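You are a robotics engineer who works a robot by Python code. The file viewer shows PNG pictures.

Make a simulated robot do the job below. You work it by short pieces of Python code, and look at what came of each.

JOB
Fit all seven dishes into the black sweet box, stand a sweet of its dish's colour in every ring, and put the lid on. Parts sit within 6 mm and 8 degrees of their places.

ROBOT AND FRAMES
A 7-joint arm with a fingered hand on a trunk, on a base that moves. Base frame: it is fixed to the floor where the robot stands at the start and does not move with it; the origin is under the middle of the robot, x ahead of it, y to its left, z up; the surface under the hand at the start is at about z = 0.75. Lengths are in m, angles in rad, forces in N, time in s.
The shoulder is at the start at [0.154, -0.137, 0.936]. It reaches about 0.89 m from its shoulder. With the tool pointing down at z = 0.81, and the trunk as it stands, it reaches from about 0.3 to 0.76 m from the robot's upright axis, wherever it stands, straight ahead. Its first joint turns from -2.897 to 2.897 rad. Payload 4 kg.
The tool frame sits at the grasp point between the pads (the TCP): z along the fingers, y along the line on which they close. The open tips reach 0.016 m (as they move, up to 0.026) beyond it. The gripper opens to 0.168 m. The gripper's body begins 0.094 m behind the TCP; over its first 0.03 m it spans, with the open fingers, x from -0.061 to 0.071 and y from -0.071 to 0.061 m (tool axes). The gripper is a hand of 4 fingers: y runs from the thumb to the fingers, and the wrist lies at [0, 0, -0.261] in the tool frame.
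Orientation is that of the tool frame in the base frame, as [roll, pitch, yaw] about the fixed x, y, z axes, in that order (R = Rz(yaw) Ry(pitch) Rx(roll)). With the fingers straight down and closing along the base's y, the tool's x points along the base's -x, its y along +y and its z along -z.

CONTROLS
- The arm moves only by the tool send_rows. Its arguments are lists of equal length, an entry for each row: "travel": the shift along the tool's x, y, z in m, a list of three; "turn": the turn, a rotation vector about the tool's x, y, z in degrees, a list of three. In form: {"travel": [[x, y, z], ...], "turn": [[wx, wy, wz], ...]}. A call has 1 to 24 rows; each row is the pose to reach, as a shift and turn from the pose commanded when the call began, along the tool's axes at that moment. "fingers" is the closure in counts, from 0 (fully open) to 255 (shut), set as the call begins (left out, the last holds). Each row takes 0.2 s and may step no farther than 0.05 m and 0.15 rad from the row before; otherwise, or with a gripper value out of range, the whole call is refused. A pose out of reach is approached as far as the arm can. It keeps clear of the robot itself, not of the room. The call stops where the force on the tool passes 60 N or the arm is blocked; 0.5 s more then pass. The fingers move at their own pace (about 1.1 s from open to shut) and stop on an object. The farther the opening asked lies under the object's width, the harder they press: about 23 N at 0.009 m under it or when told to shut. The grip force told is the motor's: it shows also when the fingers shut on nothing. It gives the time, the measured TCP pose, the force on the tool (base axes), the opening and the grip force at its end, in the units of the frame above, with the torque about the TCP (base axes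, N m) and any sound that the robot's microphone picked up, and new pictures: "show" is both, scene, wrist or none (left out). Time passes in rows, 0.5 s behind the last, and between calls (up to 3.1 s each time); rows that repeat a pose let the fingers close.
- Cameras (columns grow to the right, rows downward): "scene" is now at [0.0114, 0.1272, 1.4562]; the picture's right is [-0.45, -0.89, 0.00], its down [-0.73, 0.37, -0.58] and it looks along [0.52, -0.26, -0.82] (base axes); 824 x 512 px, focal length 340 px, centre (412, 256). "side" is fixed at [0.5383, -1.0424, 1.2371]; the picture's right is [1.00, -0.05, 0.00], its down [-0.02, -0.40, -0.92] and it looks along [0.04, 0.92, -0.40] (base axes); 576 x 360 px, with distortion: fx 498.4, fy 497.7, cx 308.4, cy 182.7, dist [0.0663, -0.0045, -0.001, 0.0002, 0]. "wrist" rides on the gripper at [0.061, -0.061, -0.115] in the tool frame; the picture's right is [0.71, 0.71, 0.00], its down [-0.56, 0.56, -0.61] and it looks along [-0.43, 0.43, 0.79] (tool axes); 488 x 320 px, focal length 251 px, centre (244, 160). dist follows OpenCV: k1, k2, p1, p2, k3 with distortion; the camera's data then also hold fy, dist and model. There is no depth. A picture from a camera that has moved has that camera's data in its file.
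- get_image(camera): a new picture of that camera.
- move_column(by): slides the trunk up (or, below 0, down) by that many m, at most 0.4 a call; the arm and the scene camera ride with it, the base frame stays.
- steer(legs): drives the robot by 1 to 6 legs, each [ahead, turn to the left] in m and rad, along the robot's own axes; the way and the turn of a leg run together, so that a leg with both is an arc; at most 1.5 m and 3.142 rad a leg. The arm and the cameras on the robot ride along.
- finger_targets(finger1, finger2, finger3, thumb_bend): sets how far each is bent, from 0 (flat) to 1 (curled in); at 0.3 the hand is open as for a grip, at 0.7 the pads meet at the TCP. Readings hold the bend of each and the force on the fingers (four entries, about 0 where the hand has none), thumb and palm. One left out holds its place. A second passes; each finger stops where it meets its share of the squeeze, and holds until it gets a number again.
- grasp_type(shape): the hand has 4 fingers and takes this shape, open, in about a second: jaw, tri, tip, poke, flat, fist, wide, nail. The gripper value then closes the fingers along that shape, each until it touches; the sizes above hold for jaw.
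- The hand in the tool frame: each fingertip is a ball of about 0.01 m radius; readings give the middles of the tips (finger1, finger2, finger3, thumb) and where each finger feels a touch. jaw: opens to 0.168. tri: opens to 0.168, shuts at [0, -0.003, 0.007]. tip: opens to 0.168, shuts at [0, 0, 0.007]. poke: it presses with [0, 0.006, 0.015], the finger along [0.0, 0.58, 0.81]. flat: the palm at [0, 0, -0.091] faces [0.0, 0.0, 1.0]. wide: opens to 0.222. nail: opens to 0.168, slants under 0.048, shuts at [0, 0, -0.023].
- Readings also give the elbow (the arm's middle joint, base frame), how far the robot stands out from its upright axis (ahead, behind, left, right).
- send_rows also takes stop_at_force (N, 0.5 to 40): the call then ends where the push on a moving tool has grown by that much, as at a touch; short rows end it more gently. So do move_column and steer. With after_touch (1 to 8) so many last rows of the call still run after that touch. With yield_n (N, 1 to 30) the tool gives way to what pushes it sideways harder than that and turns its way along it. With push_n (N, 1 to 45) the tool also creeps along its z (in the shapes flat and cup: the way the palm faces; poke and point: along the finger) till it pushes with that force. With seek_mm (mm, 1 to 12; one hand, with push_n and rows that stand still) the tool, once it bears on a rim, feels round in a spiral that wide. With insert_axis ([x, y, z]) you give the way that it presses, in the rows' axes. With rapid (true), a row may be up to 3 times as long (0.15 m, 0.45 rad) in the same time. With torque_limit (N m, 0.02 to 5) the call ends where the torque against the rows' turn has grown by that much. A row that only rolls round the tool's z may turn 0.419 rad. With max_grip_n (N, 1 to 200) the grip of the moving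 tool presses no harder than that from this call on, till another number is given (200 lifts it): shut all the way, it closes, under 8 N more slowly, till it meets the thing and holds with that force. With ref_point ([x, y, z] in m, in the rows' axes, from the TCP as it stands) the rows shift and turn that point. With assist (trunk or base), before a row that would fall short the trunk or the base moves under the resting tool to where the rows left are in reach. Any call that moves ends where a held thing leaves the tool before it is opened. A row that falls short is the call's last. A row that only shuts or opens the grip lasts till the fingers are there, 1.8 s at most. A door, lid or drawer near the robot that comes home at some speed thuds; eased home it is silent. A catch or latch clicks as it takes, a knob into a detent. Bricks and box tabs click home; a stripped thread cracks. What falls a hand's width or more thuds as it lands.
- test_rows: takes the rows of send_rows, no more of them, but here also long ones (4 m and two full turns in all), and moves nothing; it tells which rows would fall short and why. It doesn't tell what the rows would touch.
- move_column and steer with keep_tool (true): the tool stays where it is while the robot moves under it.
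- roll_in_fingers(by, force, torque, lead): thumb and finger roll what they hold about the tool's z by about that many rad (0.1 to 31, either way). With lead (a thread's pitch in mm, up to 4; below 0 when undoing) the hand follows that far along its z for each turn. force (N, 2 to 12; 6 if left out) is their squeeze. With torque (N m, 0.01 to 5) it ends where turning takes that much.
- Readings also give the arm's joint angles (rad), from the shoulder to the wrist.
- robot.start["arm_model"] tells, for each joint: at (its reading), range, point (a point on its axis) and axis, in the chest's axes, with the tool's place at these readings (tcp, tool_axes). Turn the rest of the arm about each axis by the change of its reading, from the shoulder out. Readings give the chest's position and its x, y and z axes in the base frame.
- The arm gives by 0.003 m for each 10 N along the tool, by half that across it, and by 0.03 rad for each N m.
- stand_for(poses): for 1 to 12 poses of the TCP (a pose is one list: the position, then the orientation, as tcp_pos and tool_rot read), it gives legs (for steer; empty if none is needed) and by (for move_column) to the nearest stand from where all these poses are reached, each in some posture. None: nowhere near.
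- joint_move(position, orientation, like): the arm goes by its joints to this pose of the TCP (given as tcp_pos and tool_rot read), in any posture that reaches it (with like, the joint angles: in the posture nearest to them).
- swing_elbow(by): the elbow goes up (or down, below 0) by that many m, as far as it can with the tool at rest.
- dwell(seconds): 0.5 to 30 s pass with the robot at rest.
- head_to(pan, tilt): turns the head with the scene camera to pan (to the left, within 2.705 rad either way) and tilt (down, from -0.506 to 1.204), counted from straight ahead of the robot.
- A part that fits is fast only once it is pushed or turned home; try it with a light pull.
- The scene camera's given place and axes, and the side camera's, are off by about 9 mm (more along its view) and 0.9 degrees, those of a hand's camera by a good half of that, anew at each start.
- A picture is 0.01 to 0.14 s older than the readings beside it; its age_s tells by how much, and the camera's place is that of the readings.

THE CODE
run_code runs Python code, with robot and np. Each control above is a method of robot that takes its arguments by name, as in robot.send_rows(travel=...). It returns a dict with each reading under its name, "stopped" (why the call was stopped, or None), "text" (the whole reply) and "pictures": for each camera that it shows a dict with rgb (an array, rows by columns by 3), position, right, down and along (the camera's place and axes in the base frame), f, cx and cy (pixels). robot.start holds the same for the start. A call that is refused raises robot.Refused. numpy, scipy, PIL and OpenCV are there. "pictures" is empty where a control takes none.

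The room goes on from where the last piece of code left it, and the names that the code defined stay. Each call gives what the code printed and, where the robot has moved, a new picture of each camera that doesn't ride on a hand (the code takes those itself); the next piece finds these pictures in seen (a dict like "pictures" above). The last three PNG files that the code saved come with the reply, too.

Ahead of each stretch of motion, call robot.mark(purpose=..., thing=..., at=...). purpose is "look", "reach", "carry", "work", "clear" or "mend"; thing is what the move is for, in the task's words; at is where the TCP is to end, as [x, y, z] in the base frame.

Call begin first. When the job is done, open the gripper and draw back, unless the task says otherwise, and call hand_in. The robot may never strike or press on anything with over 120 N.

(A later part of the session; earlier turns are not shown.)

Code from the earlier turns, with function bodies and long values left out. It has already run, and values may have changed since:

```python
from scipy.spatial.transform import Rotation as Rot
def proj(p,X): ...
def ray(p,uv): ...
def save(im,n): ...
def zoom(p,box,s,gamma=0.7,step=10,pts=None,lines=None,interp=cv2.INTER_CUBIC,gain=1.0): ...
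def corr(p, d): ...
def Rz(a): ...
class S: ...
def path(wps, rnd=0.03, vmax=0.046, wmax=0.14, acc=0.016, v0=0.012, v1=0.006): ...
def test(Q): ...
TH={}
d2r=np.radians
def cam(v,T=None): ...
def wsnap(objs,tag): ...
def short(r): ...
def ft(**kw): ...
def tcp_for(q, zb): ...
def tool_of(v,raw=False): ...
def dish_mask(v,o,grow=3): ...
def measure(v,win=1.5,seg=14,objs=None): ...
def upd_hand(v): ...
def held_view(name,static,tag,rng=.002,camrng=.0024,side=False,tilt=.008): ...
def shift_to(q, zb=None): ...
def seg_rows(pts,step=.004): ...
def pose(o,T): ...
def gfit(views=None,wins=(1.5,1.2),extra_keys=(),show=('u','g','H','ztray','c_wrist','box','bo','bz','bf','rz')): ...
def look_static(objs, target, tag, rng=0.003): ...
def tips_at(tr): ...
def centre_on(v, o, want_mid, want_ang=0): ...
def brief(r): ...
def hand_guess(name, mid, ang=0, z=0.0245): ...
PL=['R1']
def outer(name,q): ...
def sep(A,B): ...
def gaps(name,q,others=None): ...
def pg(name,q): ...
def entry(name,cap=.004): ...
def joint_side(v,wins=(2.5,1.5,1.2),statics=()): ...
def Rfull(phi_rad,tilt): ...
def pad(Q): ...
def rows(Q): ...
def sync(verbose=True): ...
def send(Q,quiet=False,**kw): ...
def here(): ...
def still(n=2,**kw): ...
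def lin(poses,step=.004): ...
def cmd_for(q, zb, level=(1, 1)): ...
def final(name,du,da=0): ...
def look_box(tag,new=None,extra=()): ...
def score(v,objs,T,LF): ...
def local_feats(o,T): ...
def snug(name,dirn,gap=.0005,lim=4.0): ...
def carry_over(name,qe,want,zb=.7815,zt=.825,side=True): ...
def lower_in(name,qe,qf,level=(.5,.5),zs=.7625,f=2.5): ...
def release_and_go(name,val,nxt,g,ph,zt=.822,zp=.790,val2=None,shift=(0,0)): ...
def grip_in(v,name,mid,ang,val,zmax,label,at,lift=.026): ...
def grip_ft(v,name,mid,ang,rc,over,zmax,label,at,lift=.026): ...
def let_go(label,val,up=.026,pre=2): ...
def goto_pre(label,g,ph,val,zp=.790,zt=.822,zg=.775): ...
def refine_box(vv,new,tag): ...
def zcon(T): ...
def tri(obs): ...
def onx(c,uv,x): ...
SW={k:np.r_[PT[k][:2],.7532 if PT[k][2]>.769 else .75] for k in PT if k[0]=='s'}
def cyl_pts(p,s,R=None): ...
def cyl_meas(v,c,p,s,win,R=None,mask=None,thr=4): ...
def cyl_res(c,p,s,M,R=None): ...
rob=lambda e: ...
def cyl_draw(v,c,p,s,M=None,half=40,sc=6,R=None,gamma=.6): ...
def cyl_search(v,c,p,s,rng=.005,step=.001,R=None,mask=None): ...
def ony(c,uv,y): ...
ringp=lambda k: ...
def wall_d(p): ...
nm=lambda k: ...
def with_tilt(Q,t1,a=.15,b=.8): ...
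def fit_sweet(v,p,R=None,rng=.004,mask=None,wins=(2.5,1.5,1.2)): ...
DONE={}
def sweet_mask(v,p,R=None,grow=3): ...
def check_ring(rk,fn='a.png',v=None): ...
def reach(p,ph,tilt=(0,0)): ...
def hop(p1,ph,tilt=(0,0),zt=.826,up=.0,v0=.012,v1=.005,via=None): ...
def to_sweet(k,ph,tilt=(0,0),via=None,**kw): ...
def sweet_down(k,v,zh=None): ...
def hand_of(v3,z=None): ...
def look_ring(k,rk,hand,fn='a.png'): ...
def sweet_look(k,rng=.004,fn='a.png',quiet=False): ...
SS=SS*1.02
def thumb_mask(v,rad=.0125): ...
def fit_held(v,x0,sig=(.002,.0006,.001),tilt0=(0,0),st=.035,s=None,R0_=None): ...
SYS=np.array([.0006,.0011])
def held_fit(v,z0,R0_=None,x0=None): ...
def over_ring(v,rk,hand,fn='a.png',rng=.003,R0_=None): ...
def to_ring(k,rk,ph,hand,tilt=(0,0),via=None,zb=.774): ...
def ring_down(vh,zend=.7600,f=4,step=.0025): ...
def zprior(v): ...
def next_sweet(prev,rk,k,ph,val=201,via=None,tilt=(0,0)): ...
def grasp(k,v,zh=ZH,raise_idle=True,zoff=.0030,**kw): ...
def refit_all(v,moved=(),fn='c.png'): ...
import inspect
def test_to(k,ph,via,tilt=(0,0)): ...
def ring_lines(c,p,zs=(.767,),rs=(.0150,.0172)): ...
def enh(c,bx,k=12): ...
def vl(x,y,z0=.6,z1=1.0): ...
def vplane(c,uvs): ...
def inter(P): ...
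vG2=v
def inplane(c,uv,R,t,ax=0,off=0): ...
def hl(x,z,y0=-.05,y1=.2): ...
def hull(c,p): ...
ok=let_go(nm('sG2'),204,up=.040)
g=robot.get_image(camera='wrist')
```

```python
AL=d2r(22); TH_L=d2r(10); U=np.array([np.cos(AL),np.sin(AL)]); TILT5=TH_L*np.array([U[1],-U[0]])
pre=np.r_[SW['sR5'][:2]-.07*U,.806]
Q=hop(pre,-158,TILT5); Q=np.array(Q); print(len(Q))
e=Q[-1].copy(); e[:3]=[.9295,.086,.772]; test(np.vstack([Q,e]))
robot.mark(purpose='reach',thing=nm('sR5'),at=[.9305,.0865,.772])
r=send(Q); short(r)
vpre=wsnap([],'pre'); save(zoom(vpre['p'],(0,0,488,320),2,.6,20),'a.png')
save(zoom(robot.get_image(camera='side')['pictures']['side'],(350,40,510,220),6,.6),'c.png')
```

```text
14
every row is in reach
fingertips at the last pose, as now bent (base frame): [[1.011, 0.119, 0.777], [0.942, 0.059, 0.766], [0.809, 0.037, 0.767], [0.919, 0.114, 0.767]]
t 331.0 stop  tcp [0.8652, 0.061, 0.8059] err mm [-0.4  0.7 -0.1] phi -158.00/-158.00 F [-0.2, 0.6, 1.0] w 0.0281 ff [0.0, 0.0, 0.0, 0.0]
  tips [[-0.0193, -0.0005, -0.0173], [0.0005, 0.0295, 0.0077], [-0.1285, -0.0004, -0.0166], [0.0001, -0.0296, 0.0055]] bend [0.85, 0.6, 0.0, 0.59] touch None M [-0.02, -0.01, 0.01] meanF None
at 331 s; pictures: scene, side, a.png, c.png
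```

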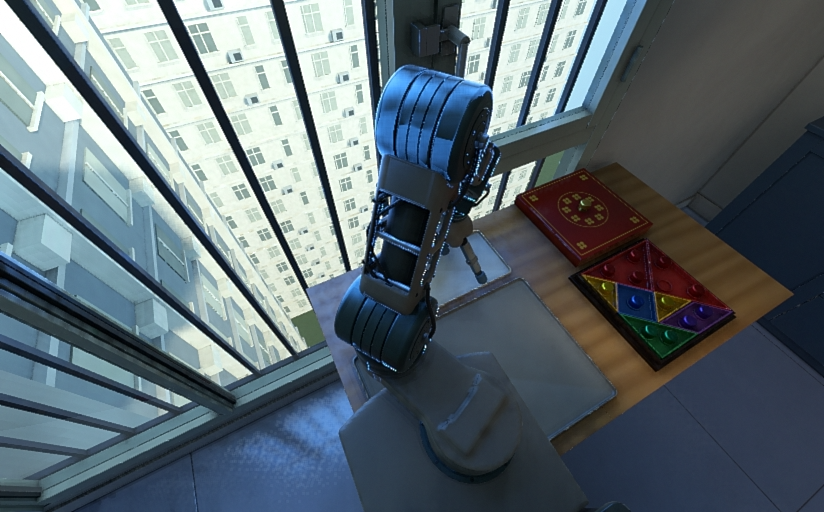

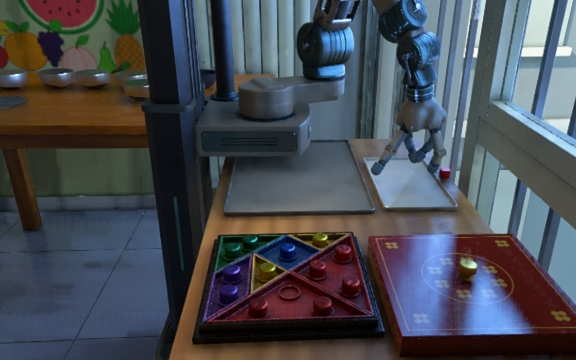

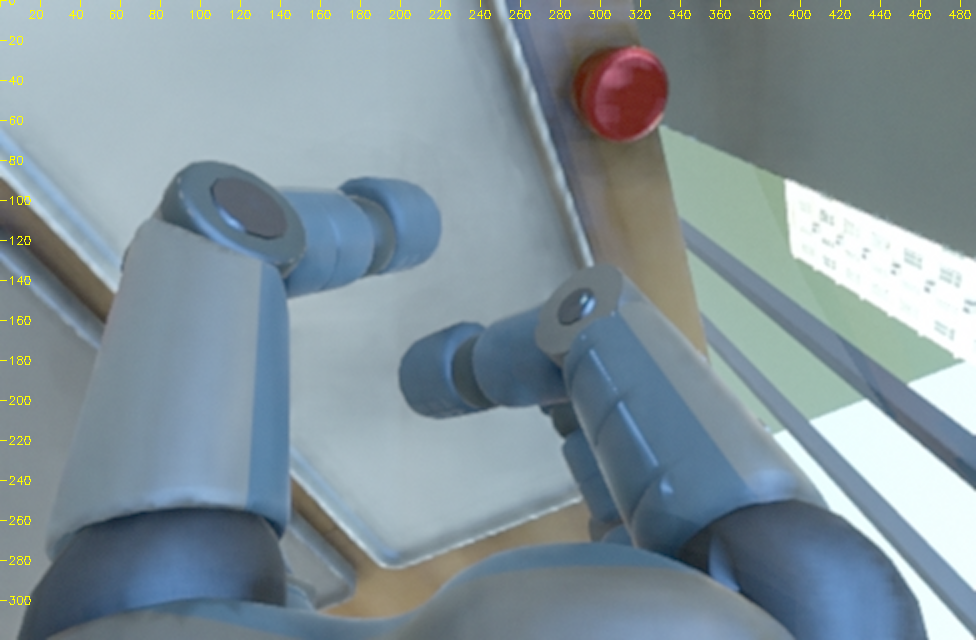

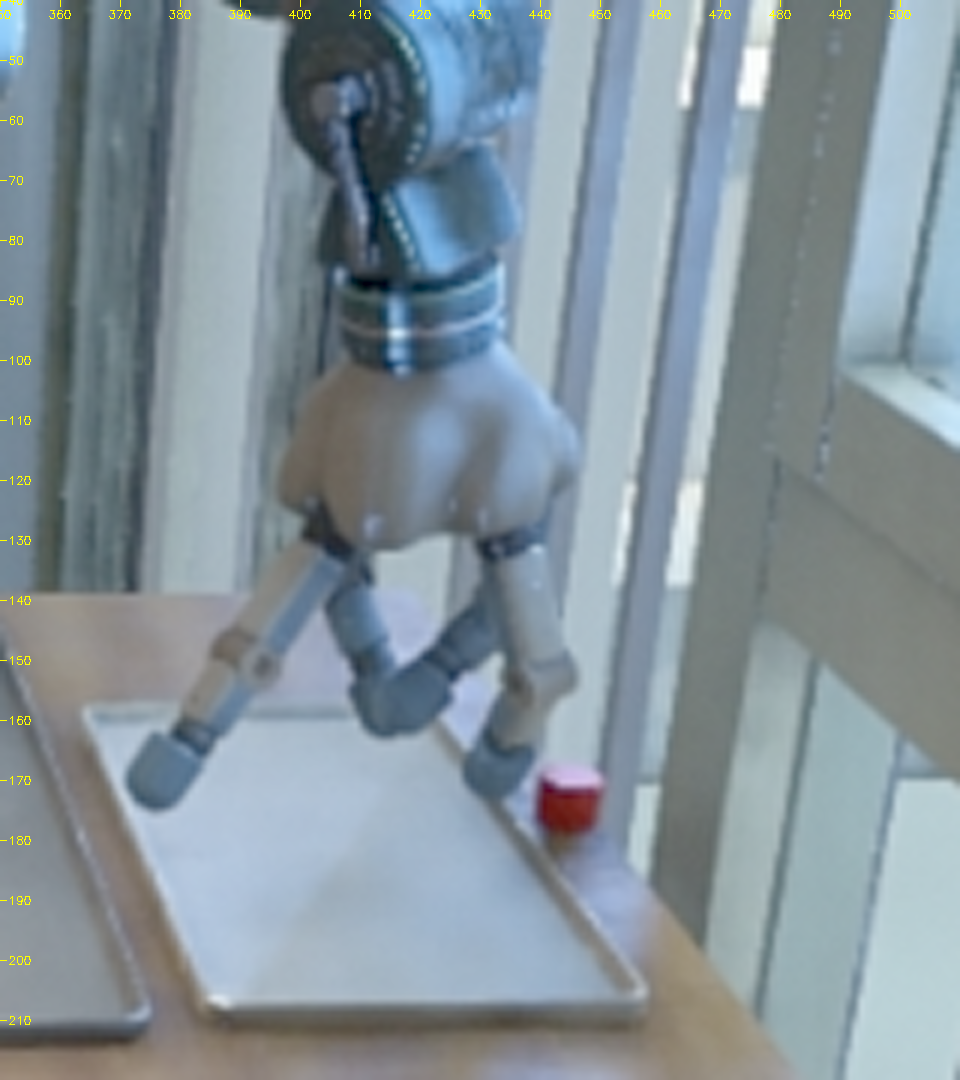

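```python
Rt,tt=tool_of(vpre); c=cam(vpre)
p,M,e=fit_sweet(vpre,np.array([.930,.087,.7465]),rng=.005); print('sR5',p.round(4),len(M[0]),round(e,2),'tool',tt.round(4),'in TCP terms',(p-tt+vpre['r']['tcp_pos']).round(4))
sdp=corr(robot.get_image(camera='side')['pictures']['side'],TH['c_side'])
def aty(c,uv,y): d=ray(c,np.array([uv],float))[0]; o=np.array(c['position']); return (o+d*(y-o[1])/d[1]).round(4)
print('palm',aty(sdp,(447.2,116.5),.070),'f2 knuckle',aty(sdp,(446.5,153),.005),'f2 tip',aty(sdp,(433,168),.034),'sweet',aty(sdp,(445,175),.0865),'post',aty(sdp,(467,122),.109))
Rr=Rot.from_euler('xyz',vpre['r']['tool_rot']).as_matrix(); print('tips',(np.array(vpre['r']['fingertips'])@Rr.T+vpre['r']['tcp_pos']).round(4))
print('f1 knuckle',(inplane(c,np.array([[288.5,153.]]),Rt,tt,1,-.011)*1000).round(1))
print('post edge by wrist',inter([vplane(c,[(340,67),(480,127.5)]),vplane(cam(vG2),[(235.8,200),(232.8,280)])]))
save(np.hstack([zoom(c,(240,0,488,160),4,.6,20,lines=[proj(c,L) for L in (vl(.9745,.109,.6,.86),vl(.9745,.042,.6,.86),hl(.905,.759),hl(.944,.7465))]),cyl_draw(vpre,c,p,SS,M,40,8)]),'a.png')
```

```text
sR5 [0.9312 0.0894 0.7465] 37 0.95 tool [0.8648 0.0598 0.8074] in TCP terms [0.9317 0.0905 0.745 ]
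palm [0.9101 0.07   0.9078] f2 knuckle [0.8969 0.005  0.8427] f2 tip [0.8801 0.034  0.7949] sweet [0.9291 0.0865 0.7543] post [0.973  0.109  0.8822]
tips [[0.8446 0.0533 0.8196]
 [0.878  0.0343 0.7985]
 [0.745  0.0129 0.7997]
 [0.8551 0.0888 0.8004]]
f1 knuckle [ 35.4 -11.  -38.3]
post edge by wrist (array([1.0109, 0.0072]), array([0., 0.]))
at 331 s; pictures: a.png
```

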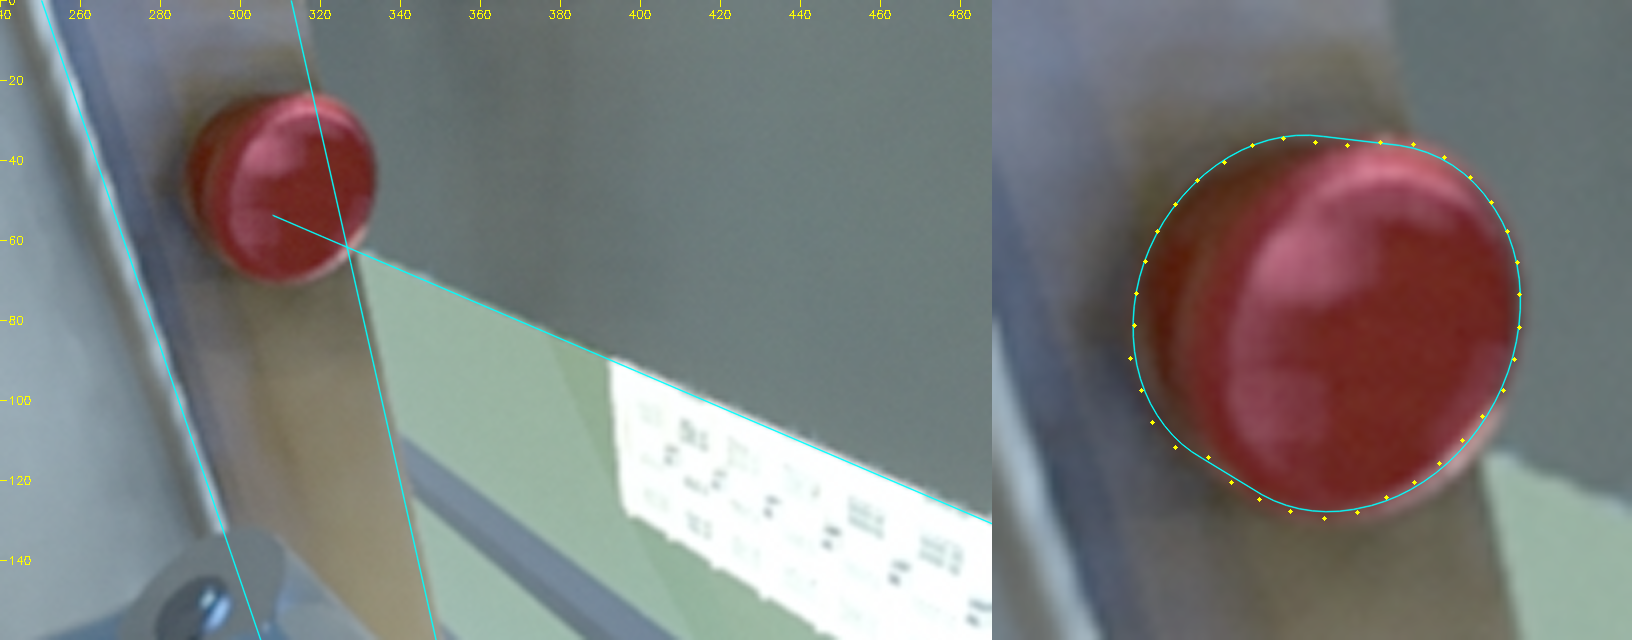

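```python
SW['sR5']=np.array([.9312,.0890,.749])
p1=np.r_[SW['sR5'][:2]-.007*U,.7925]
robot.mark(purpose='reach',thing=nm('sR5'),at=[.9305,.0885,.772])
Q=with_tilt(path([(np.r_[S.p[:2]+.7*(p1[:2]-S.p[:2]),.800],-158,.02),(p1,-158)],v0=.010,v1=.003,acc=.008),TILT5)
r=send(Q); short(r)
v=sweet_look('sR5')
save(zoom(robot.get_image(camera='side')['pictures']['side'],(370,40,530,220),6,.6),'c.png')
```

```text
t 332.7 stop  tcp [0.926, 0.0869, 0.7932] err mm [1.3 0.5 0.7] phi -157.88/-158.00 F [0.5, 0.4, -0.1] w 0.044 ff [0.1, 0.0, 0.0, 0.0]
  tips [[-0.024, -0.0001, -0.0372], [0.0005, 0.0295, 0.0077], [-0.1285, -0.0004, -0.0166], [0.0001, -0.0296, 0.0055]] bend [0.94, 0.6, 0.0, 0.59] touch None M [0.01, 0.0, -0.01] meanF None
sR5 at [0.9309 0.0896 0.7468] in tool [ 2.  -1.4 30. ] n 24 rms 1.09 tool-cmd [-0.  -0.7  1.5]
at 333 s; pictures: scene, side, a.png, c.png
```

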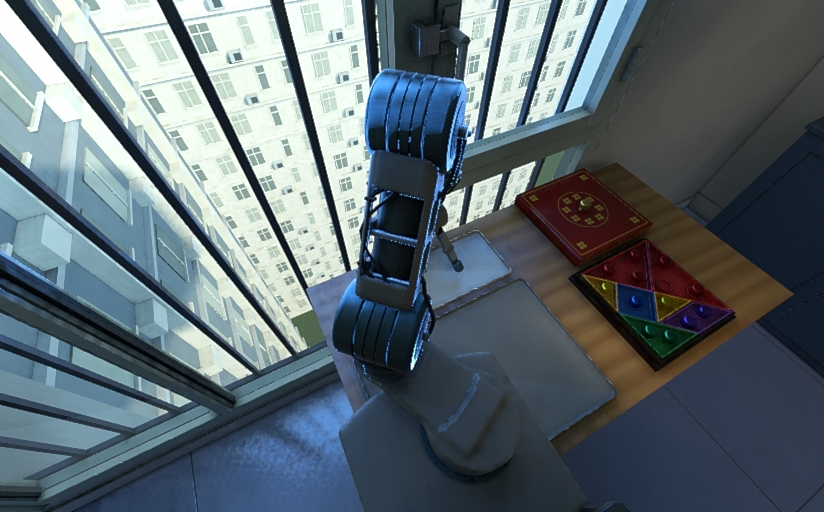

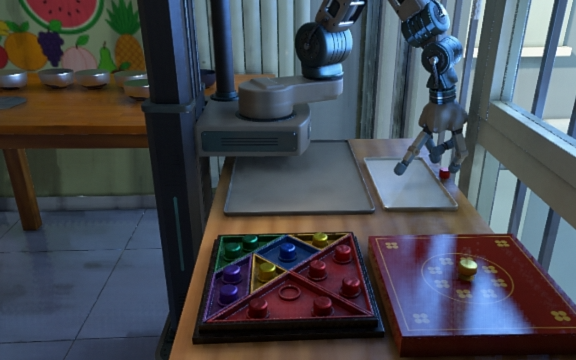

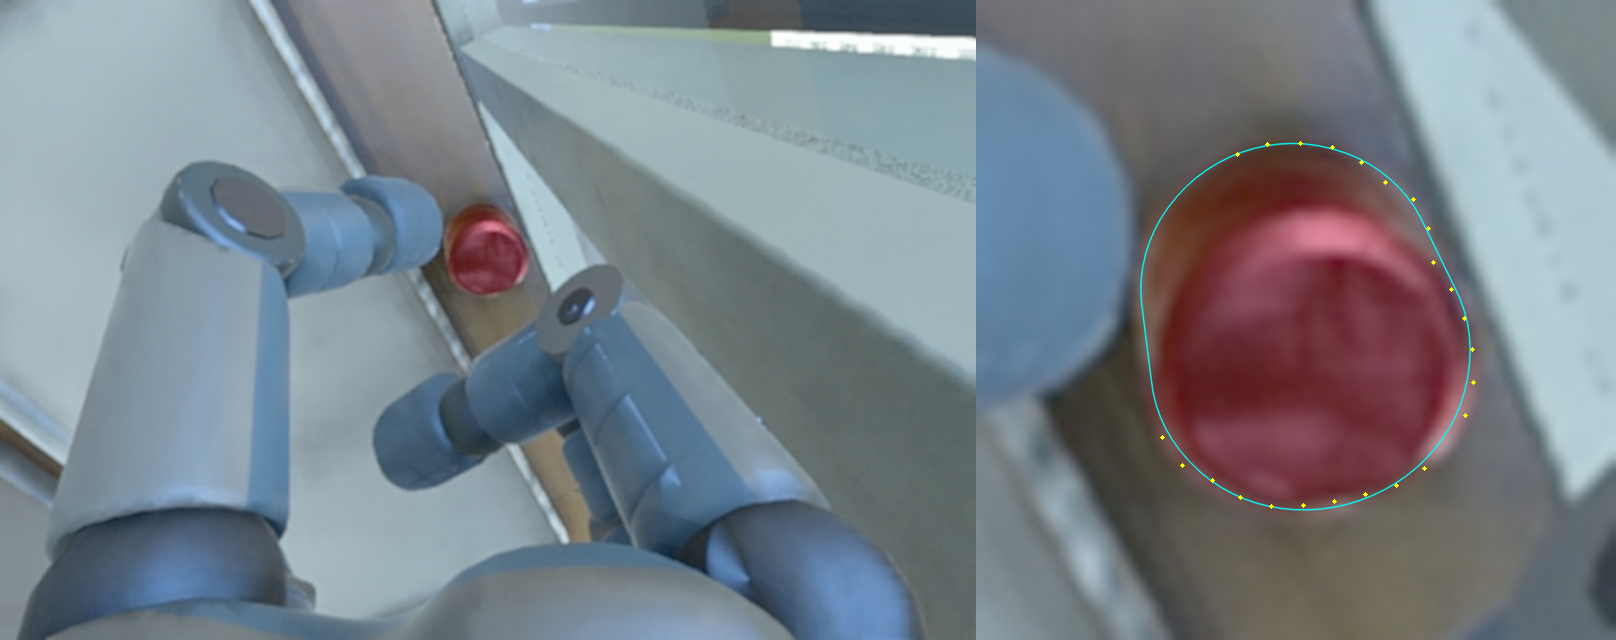

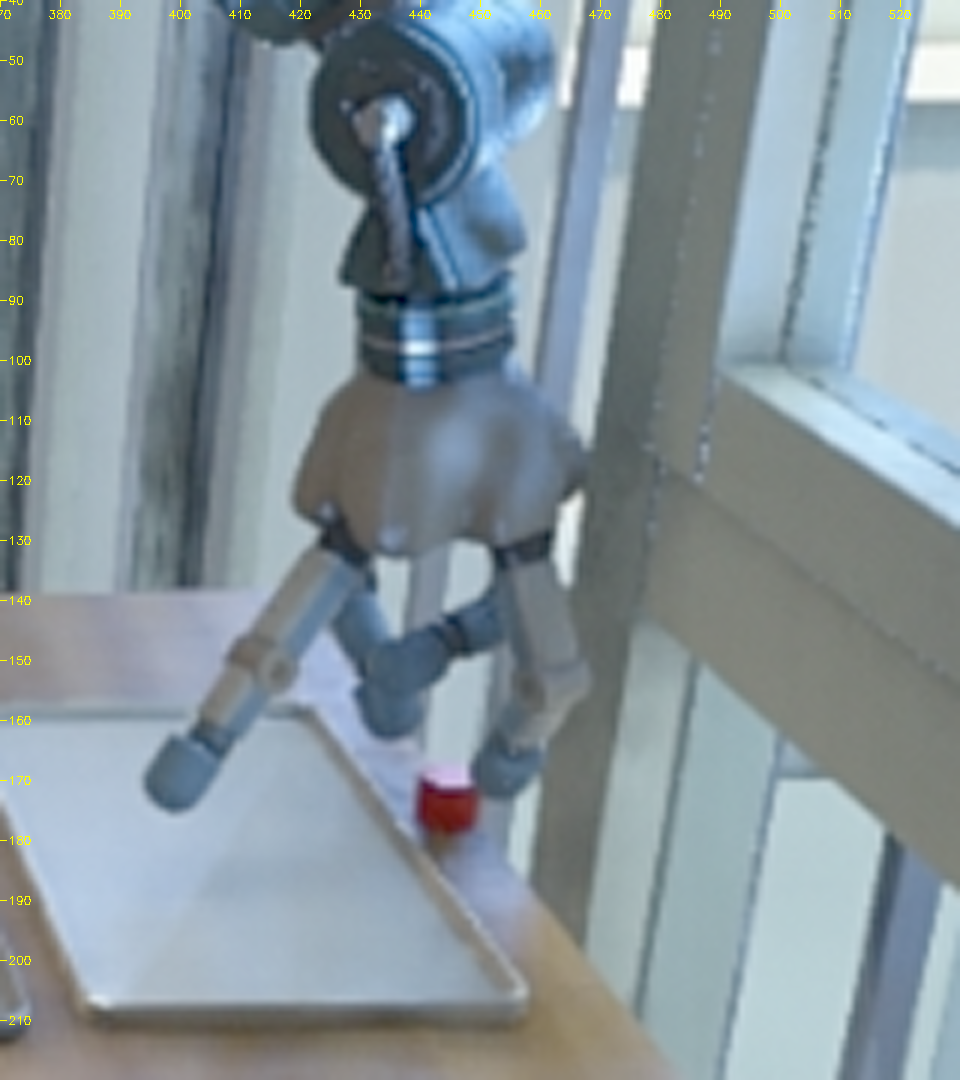

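```python
h=here(); e=h.copy(); e[:3]=[.9301,.0897,.7718]
Q=[h+(e-h)*np.r_[a,a,b,1,1,1] for a,b in ((.45,.1),(.85,.3),(1,.55),(1,.8),(1,1))]
r=send(Q,stop_at_force=2.5); short(r)
v2=sweet_look('sR5',.002)
Rr=Rot.from_euler('xyz',r['tool_rot']).as_matrix(); print('tips',(np.array(r['fingertips'])@Rr.T+r['tcp_pos']).round(4)); print('rel',(v2['rel']*1000).round(1), 'along u, along tool y', (np.array([v2['rel'][:2]@U, v2['rel']@S.R[:,1]])*1000).round(1))
save(zoom(robot.get_image(camera='side')['pictures']['side'],(370,60,530,220),6,.6),'c.png')
```

```text
t 334.2 stop  tcp [0.9295, 0.0898, 0.7718] err mm [-0.6  0.1  0. ] phi -157.88/-158.00 F [-0.4, -0.9, 0.2] w 0.0554 ff [0.0, 0.0, 0.0, 0.1]
  tips [[-0.0226, 0.0005, -0.0529], [0.0005, 0.0295, 0.0077], [-0.1285, -0.0004, -0.0166], [0.0001, -0.0296, 0.0055]] bend [1.0, 0.6, 0.0, 0.59] touch None M [-0.02, 0.0, -0.02] meanF None
sR5 at [0.9295 0.0907 0.7465] in tool [-0.3  0.5  8.4] n 24 rms 0.71 tool-cmd [-1.9  1.   1.1]
tips [[0.9004 0.0776 0.8199]
 [0.9423 0.0631 0.7644]
 [0.8094 0.0415 0.7656]
 [0.9194 0.1176 0.7663]]
rel [  1.3   0.  -26.3] along u, along tool y [1.2 0.5]
at 334 s; pictures: scene, side, a.png, c.png
```

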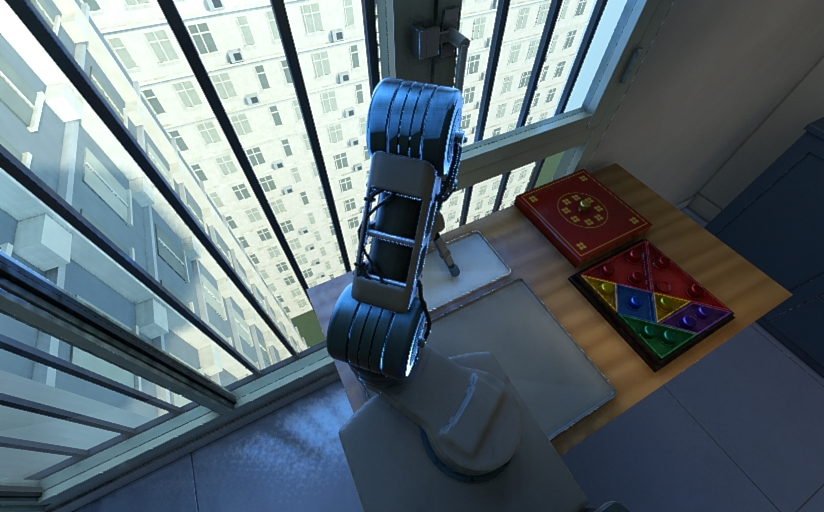

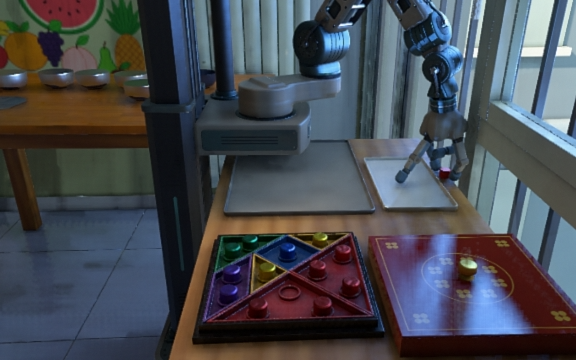

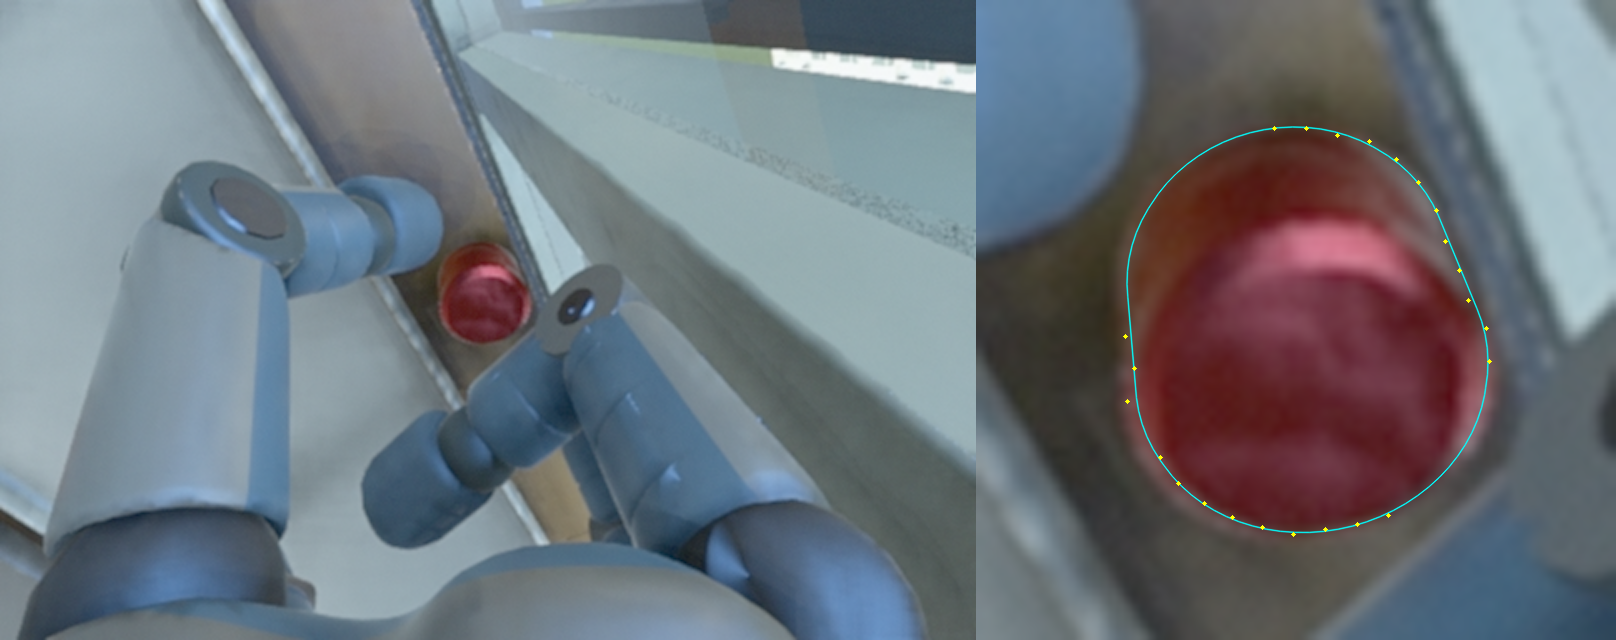

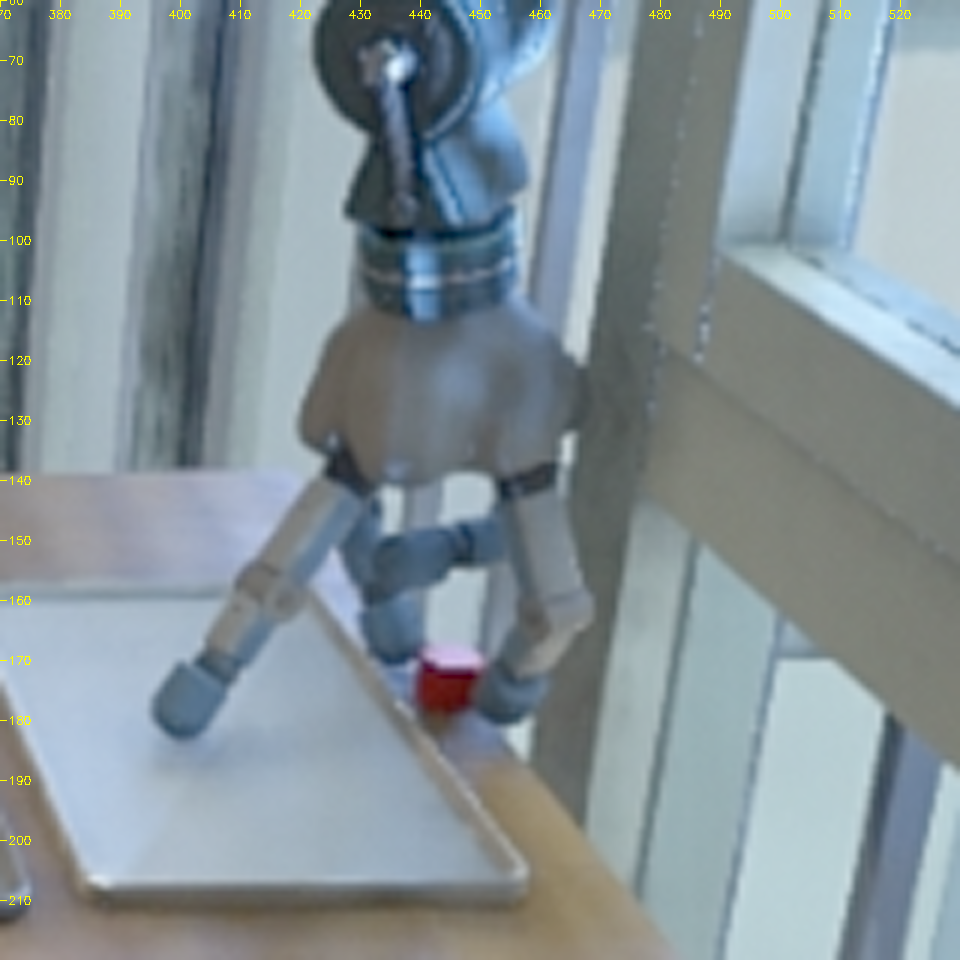

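```python
r=ft(finger2=.668,thumb_bend=.653)
v4=wsnap([],'sR5 held'); Rt,tt=tool_of(v4)
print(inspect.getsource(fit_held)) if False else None
R0s=S.R.T   # an upright sweet, in the tool's axes
hand0=S.R.T@v2['rel']; print('expected',(hand0*1000).round(1))
save(zoom(v4['p'],(0,0,488,320),2,.6,0),'a.png')
import dis; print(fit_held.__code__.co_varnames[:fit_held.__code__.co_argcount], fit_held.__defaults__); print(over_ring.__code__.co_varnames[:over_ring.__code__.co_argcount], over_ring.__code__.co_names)
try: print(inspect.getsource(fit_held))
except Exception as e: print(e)
```

```text
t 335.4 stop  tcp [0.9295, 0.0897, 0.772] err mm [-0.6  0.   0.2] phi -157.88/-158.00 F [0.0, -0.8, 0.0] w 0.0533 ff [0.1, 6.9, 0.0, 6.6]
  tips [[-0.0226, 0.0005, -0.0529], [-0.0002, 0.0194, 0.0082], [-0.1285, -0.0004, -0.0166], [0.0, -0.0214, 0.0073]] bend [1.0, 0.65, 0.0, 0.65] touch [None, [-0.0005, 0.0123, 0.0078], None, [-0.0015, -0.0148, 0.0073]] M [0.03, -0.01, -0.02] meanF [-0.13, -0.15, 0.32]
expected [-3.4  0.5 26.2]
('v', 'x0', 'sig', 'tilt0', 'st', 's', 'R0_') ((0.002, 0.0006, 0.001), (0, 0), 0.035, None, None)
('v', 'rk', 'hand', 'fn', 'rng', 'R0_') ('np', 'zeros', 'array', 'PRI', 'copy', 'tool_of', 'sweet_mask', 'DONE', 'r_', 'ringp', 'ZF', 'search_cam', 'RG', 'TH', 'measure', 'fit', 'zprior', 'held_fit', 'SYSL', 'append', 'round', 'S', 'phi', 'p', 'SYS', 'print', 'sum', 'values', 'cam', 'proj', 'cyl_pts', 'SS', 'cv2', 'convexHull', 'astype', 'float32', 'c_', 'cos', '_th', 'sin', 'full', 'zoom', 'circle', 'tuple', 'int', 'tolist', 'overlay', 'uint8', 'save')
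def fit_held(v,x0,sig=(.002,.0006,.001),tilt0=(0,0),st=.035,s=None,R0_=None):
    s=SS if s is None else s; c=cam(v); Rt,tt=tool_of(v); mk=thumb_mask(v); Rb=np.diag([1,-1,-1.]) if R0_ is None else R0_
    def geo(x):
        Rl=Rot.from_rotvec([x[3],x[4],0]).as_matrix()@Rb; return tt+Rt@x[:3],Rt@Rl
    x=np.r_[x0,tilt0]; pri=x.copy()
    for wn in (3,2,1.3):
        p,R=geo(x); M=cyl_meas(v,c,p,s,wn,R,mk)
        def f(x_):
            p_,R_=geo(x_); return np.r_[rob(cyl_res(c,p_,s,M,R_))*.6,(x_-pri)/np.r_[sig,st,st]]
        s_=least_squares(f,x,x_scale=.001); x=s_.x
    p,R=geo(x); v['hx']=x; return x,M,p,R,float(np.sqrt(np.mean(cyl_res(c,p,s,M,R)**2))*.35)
at 335 s; pictures: scene, side, a.png
```

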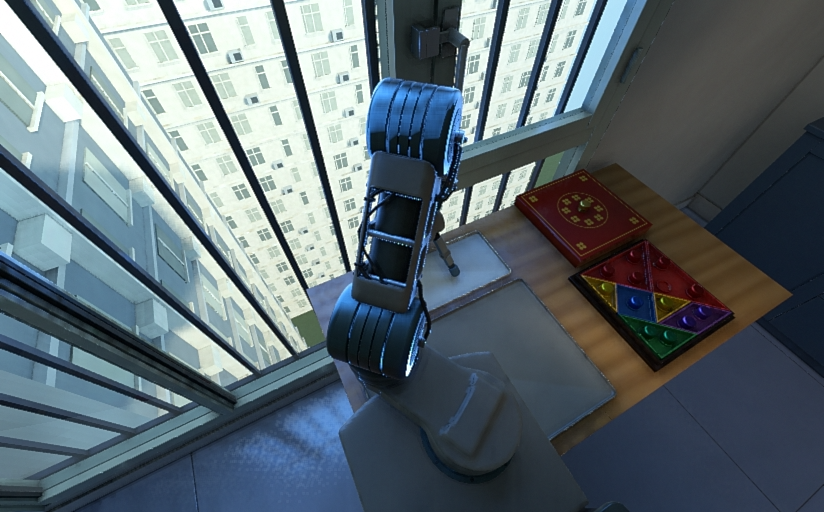

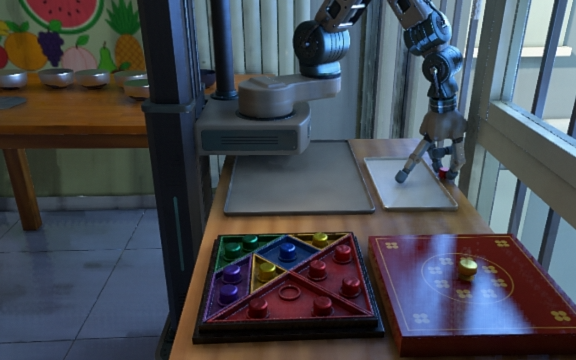

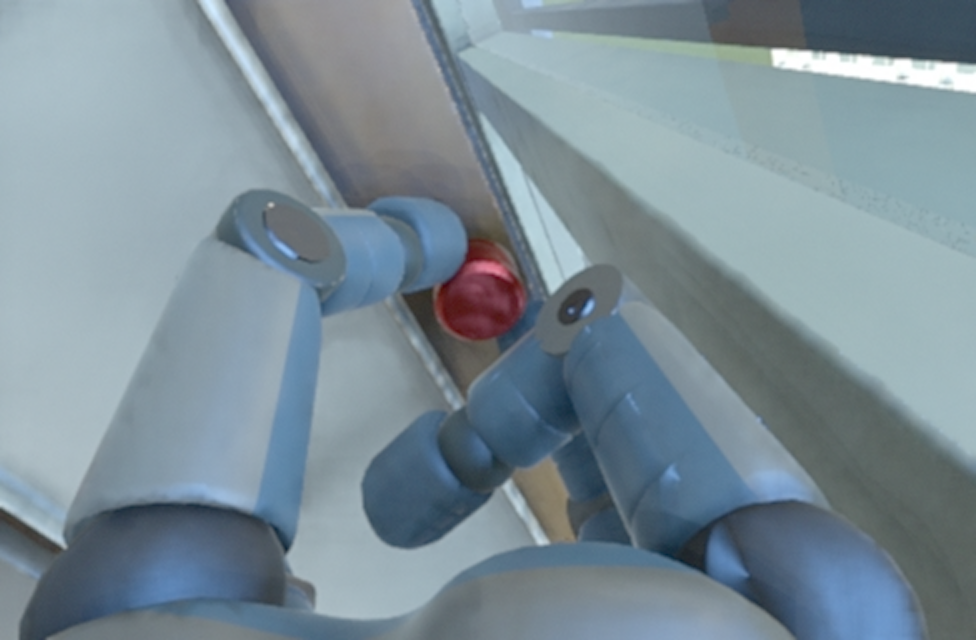

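```python
R5=S.R.T@Rot.from_euler('z',S.phi+180,degrees=True).as_matrix()
x,M,p,R=held_fit(v4,.0252,R0_=R5,x0=-.0036); print('axis in base',R[:,2].round(3))
save(cyl_draw(v4,cam(v4),p,SS,M,40,10,R),'b.png'); hand=x[:3]
PH5=-91; a5=d2r(PH5+180); T5=TH_L*np.array([np.sin(a5),-np.cos(a5)])
c_=ringp('R1c'); p1=np.r_[c_-SYS,.774]-Rfull(d2r(PH5),T5)@hand; print(p1)
d_=(p1[:2]-S.p[:2]); d_/=np.linalg.norm(d_)
wp=[(S.p+np.r_[-.003*U,.016],S.phi,.008),(np.r_[S.p[:2]-.05*U,.822],S.phi,.03),(np.r_[.78,-.04,.83],S.phi+.25*(PH5-S.phi),.08),(np.r_[p1[:2]-d_*.008,.83],PH5,.03),(p1,PH5)]
P=path(wp,v0=.006,v1=.005)
# keep the lean about the pinch axis all the way, so the sweet stays upright
Q5=np.c_[P,TH_L*np.sin(P[:,3]+np.pi),-TH_L*np.cos(P[:,3]+np.pi)]; print(len(Q5))
for q in Q5:
    R_=Rfull(q[3],q[4:6]); print(q[:3].round(3),round(np.degrees(q[3])),'f3',(q[:3]+R_@[-.1285,0,-.0166]).round(3),'cam',(q[:3]+R_@[.061,-.061,-.115]).round(3))
test(Q5)
```

```text
held [-3.1 -1.7 25.5] tilt [-0.7  0. ] tips mid -1.1 n 26 rms px 0.25
axis in base [-0.008  0.012  1.   ]
[ 0.5406 -0.3961  0.7997]
18
[0.929 0.089 0.778] -158 f3 [0.809 0.041 0.772] cam [0.943 0.161 0.901]
[0.918 0.085 0.795] -158 f3 [0.798 0.036 0.789] cam [0.933 0.157 0.919]
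[0.89  0.072 0.815] -158 f3 [0.77  0.022 0.809] cam [0.904 0.143 0.939]
[0.857 0.043 0.824] -154 f3 [ 0.741 -0.015  0.818] cam [0.866 0.115 0.948]
[0.826 0.01  0.826] -149 f3 [ 0.716 -0.058  0.82 ] cam [0.829 0.082 0.95 ]
[ 0.797 -0.024  0.828] -144 f3 [ 0.692 -0.101  0.822] cam [0.793 0.048 0.952]
[ 0.769 -0.06   0.829] -138 f3 [ 0.672 -0.146  0.824] cam [0.758 0.012 0.953]
[ 0.742 -0.097  0.83 ] -133 f3 [ 0.654 -0.191  0.824] cam [ 0.725 -0.026  0.954]
[ 0.717 -0.134  0.83 ] -128 f3 [ 0.638 -0.237  0.824] cam [ 0.693 -0.065  0.954]
[ 0.692 -0.172  0.83 ] -122 f3 [ 0.623 -0.281  0.824] cam [ 0.662 -0.105  0.954]
[ 0.667 -0.209  0.83 ] -117 f3 [ 0.608 -0.325  0.824] cam [ 0.63  -0.146  0.954]
[ 0.641 -0.247  0.83 ] -112 f3 [ 0.594 -0.367  0.824] cam [ 0.599 -0.187  0.954]
[ 0.616 -0.285  0.83 ] -106 f3 [ 0.58  -0.409  0.824] cam [ 0.569 -0.229  0.954]
[ 0.591 -0.322  0.83 ] -101 f3 [ 0.567 -0.449  0.824] cam [ 0.539 -0.271  0.954]
[ 0.566 -0.36   0.83 ] -95 f3 [ 0.554 -0.489  0.824] cam [ 0.509 -0.314  0.954]
[ 0.546 -0.389  0.823] -91 f3 [ 0.543 -0.518  0.817] cam [ 0.486 -0.347  0.947]
[ 0.541 -0.395  0.804] -91 f3 [ 0.539 -0.525  0.798] cam [ 0.481 -0.354  0.928]
[ 0.541 -0.396  0.8  ] -91 f3 [ 0.538 -0.526  0.794] cam [ 0.48  -0.355  0.924]
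every row is in reach
fingertips at the last pose, as now bent (base frame): [[0.54, -0.428, 0.848], [0.56, -0.395, 0.792], [0.538, -0.526, 0.795], [0.519, -0.394, 0.792]]
at 335 s; pictures: scene, side, b.png
```

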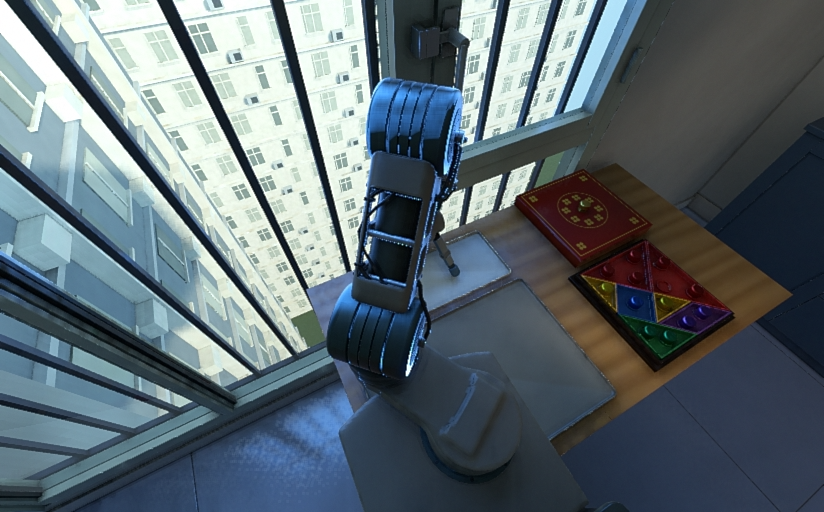

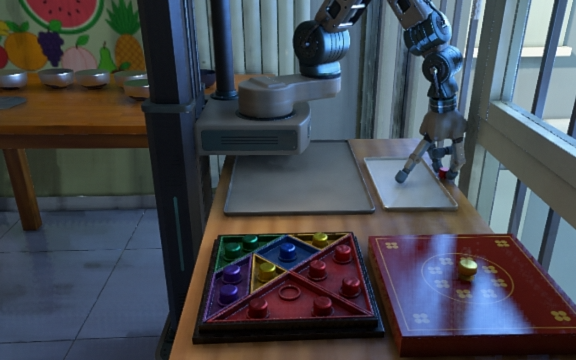

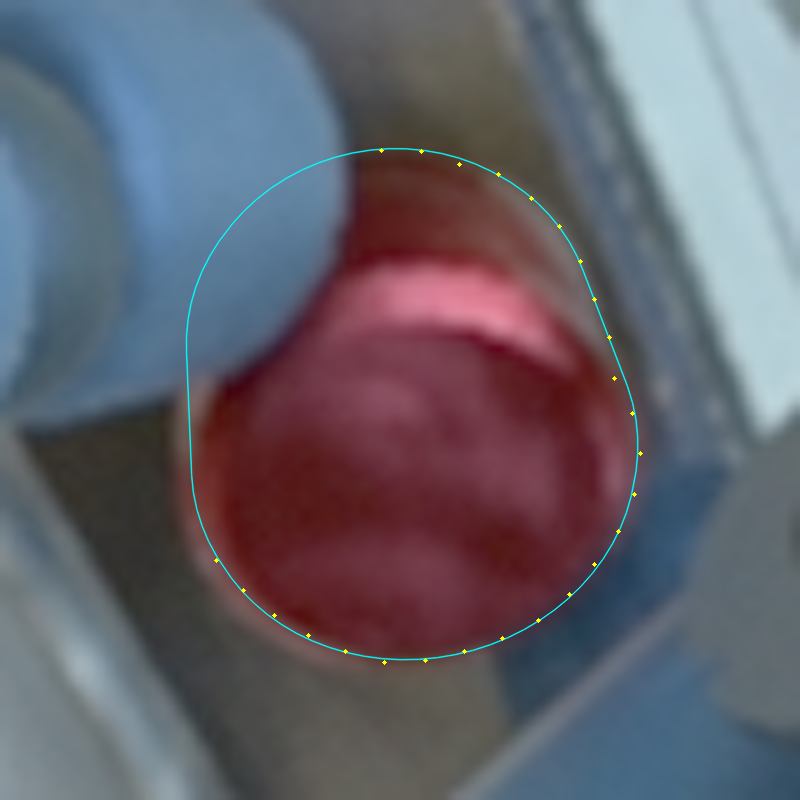

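```python
robot.mark(purpose='carry',thing=nm('sR5'),at=[c_[0],c_[1],.787])
r=send(Q5); short(r)
if not r['stopped']:
    vh=over_ring(wsnap(['box']+[o+'@b' for o in PL],'sR5 over'),'R1c',hand,'a.png',R0_=R5)
    save(zoom(robot.get_image(camera='side')['pictures']['side'],(215,200,365,350),7,.55),'c.png')
```

```text
t 339.5 stop  tcp [0.542, -0.3951, 0.8] err mm [1.4 1.  0.3] phi -90.91/-91.00 F [-1.1, 0.4, 0.1] w 0.0514 ff [0.0, 7.4, 0.0, 7.4]
  tips [[-0.0226, 0.0005, -0.0529], [-0.0003, 0.0212, 0.008], [-0.1285, -0.0004, -0.0166], [-0.0001, -0.0201, 0.0066]] bend [1.0, 0.64, 0.0, 0.65] touch [None, [-0.0008, 0.0144, 0.0086], None, [-0.0016, -0.0129, 0.0059]] M [0.02, 0.01, 0.0] meanF None
held [-4.  -0.1 25.4] tilt [0.2 1.1] tips mid 0.7 n 27 rms px 0.44
reg 7.1 92 dish moved [0.1 0.4 0.3] tool-cmd [1.2 2.1 2. ] tool-reading [-0.2  1. ]
ring-sweet now [-1.8  0.1] correct by [-1.1  0.7] bottom z 0.7760
at 339 s; pictures: scene, side, a.png, c.png
```

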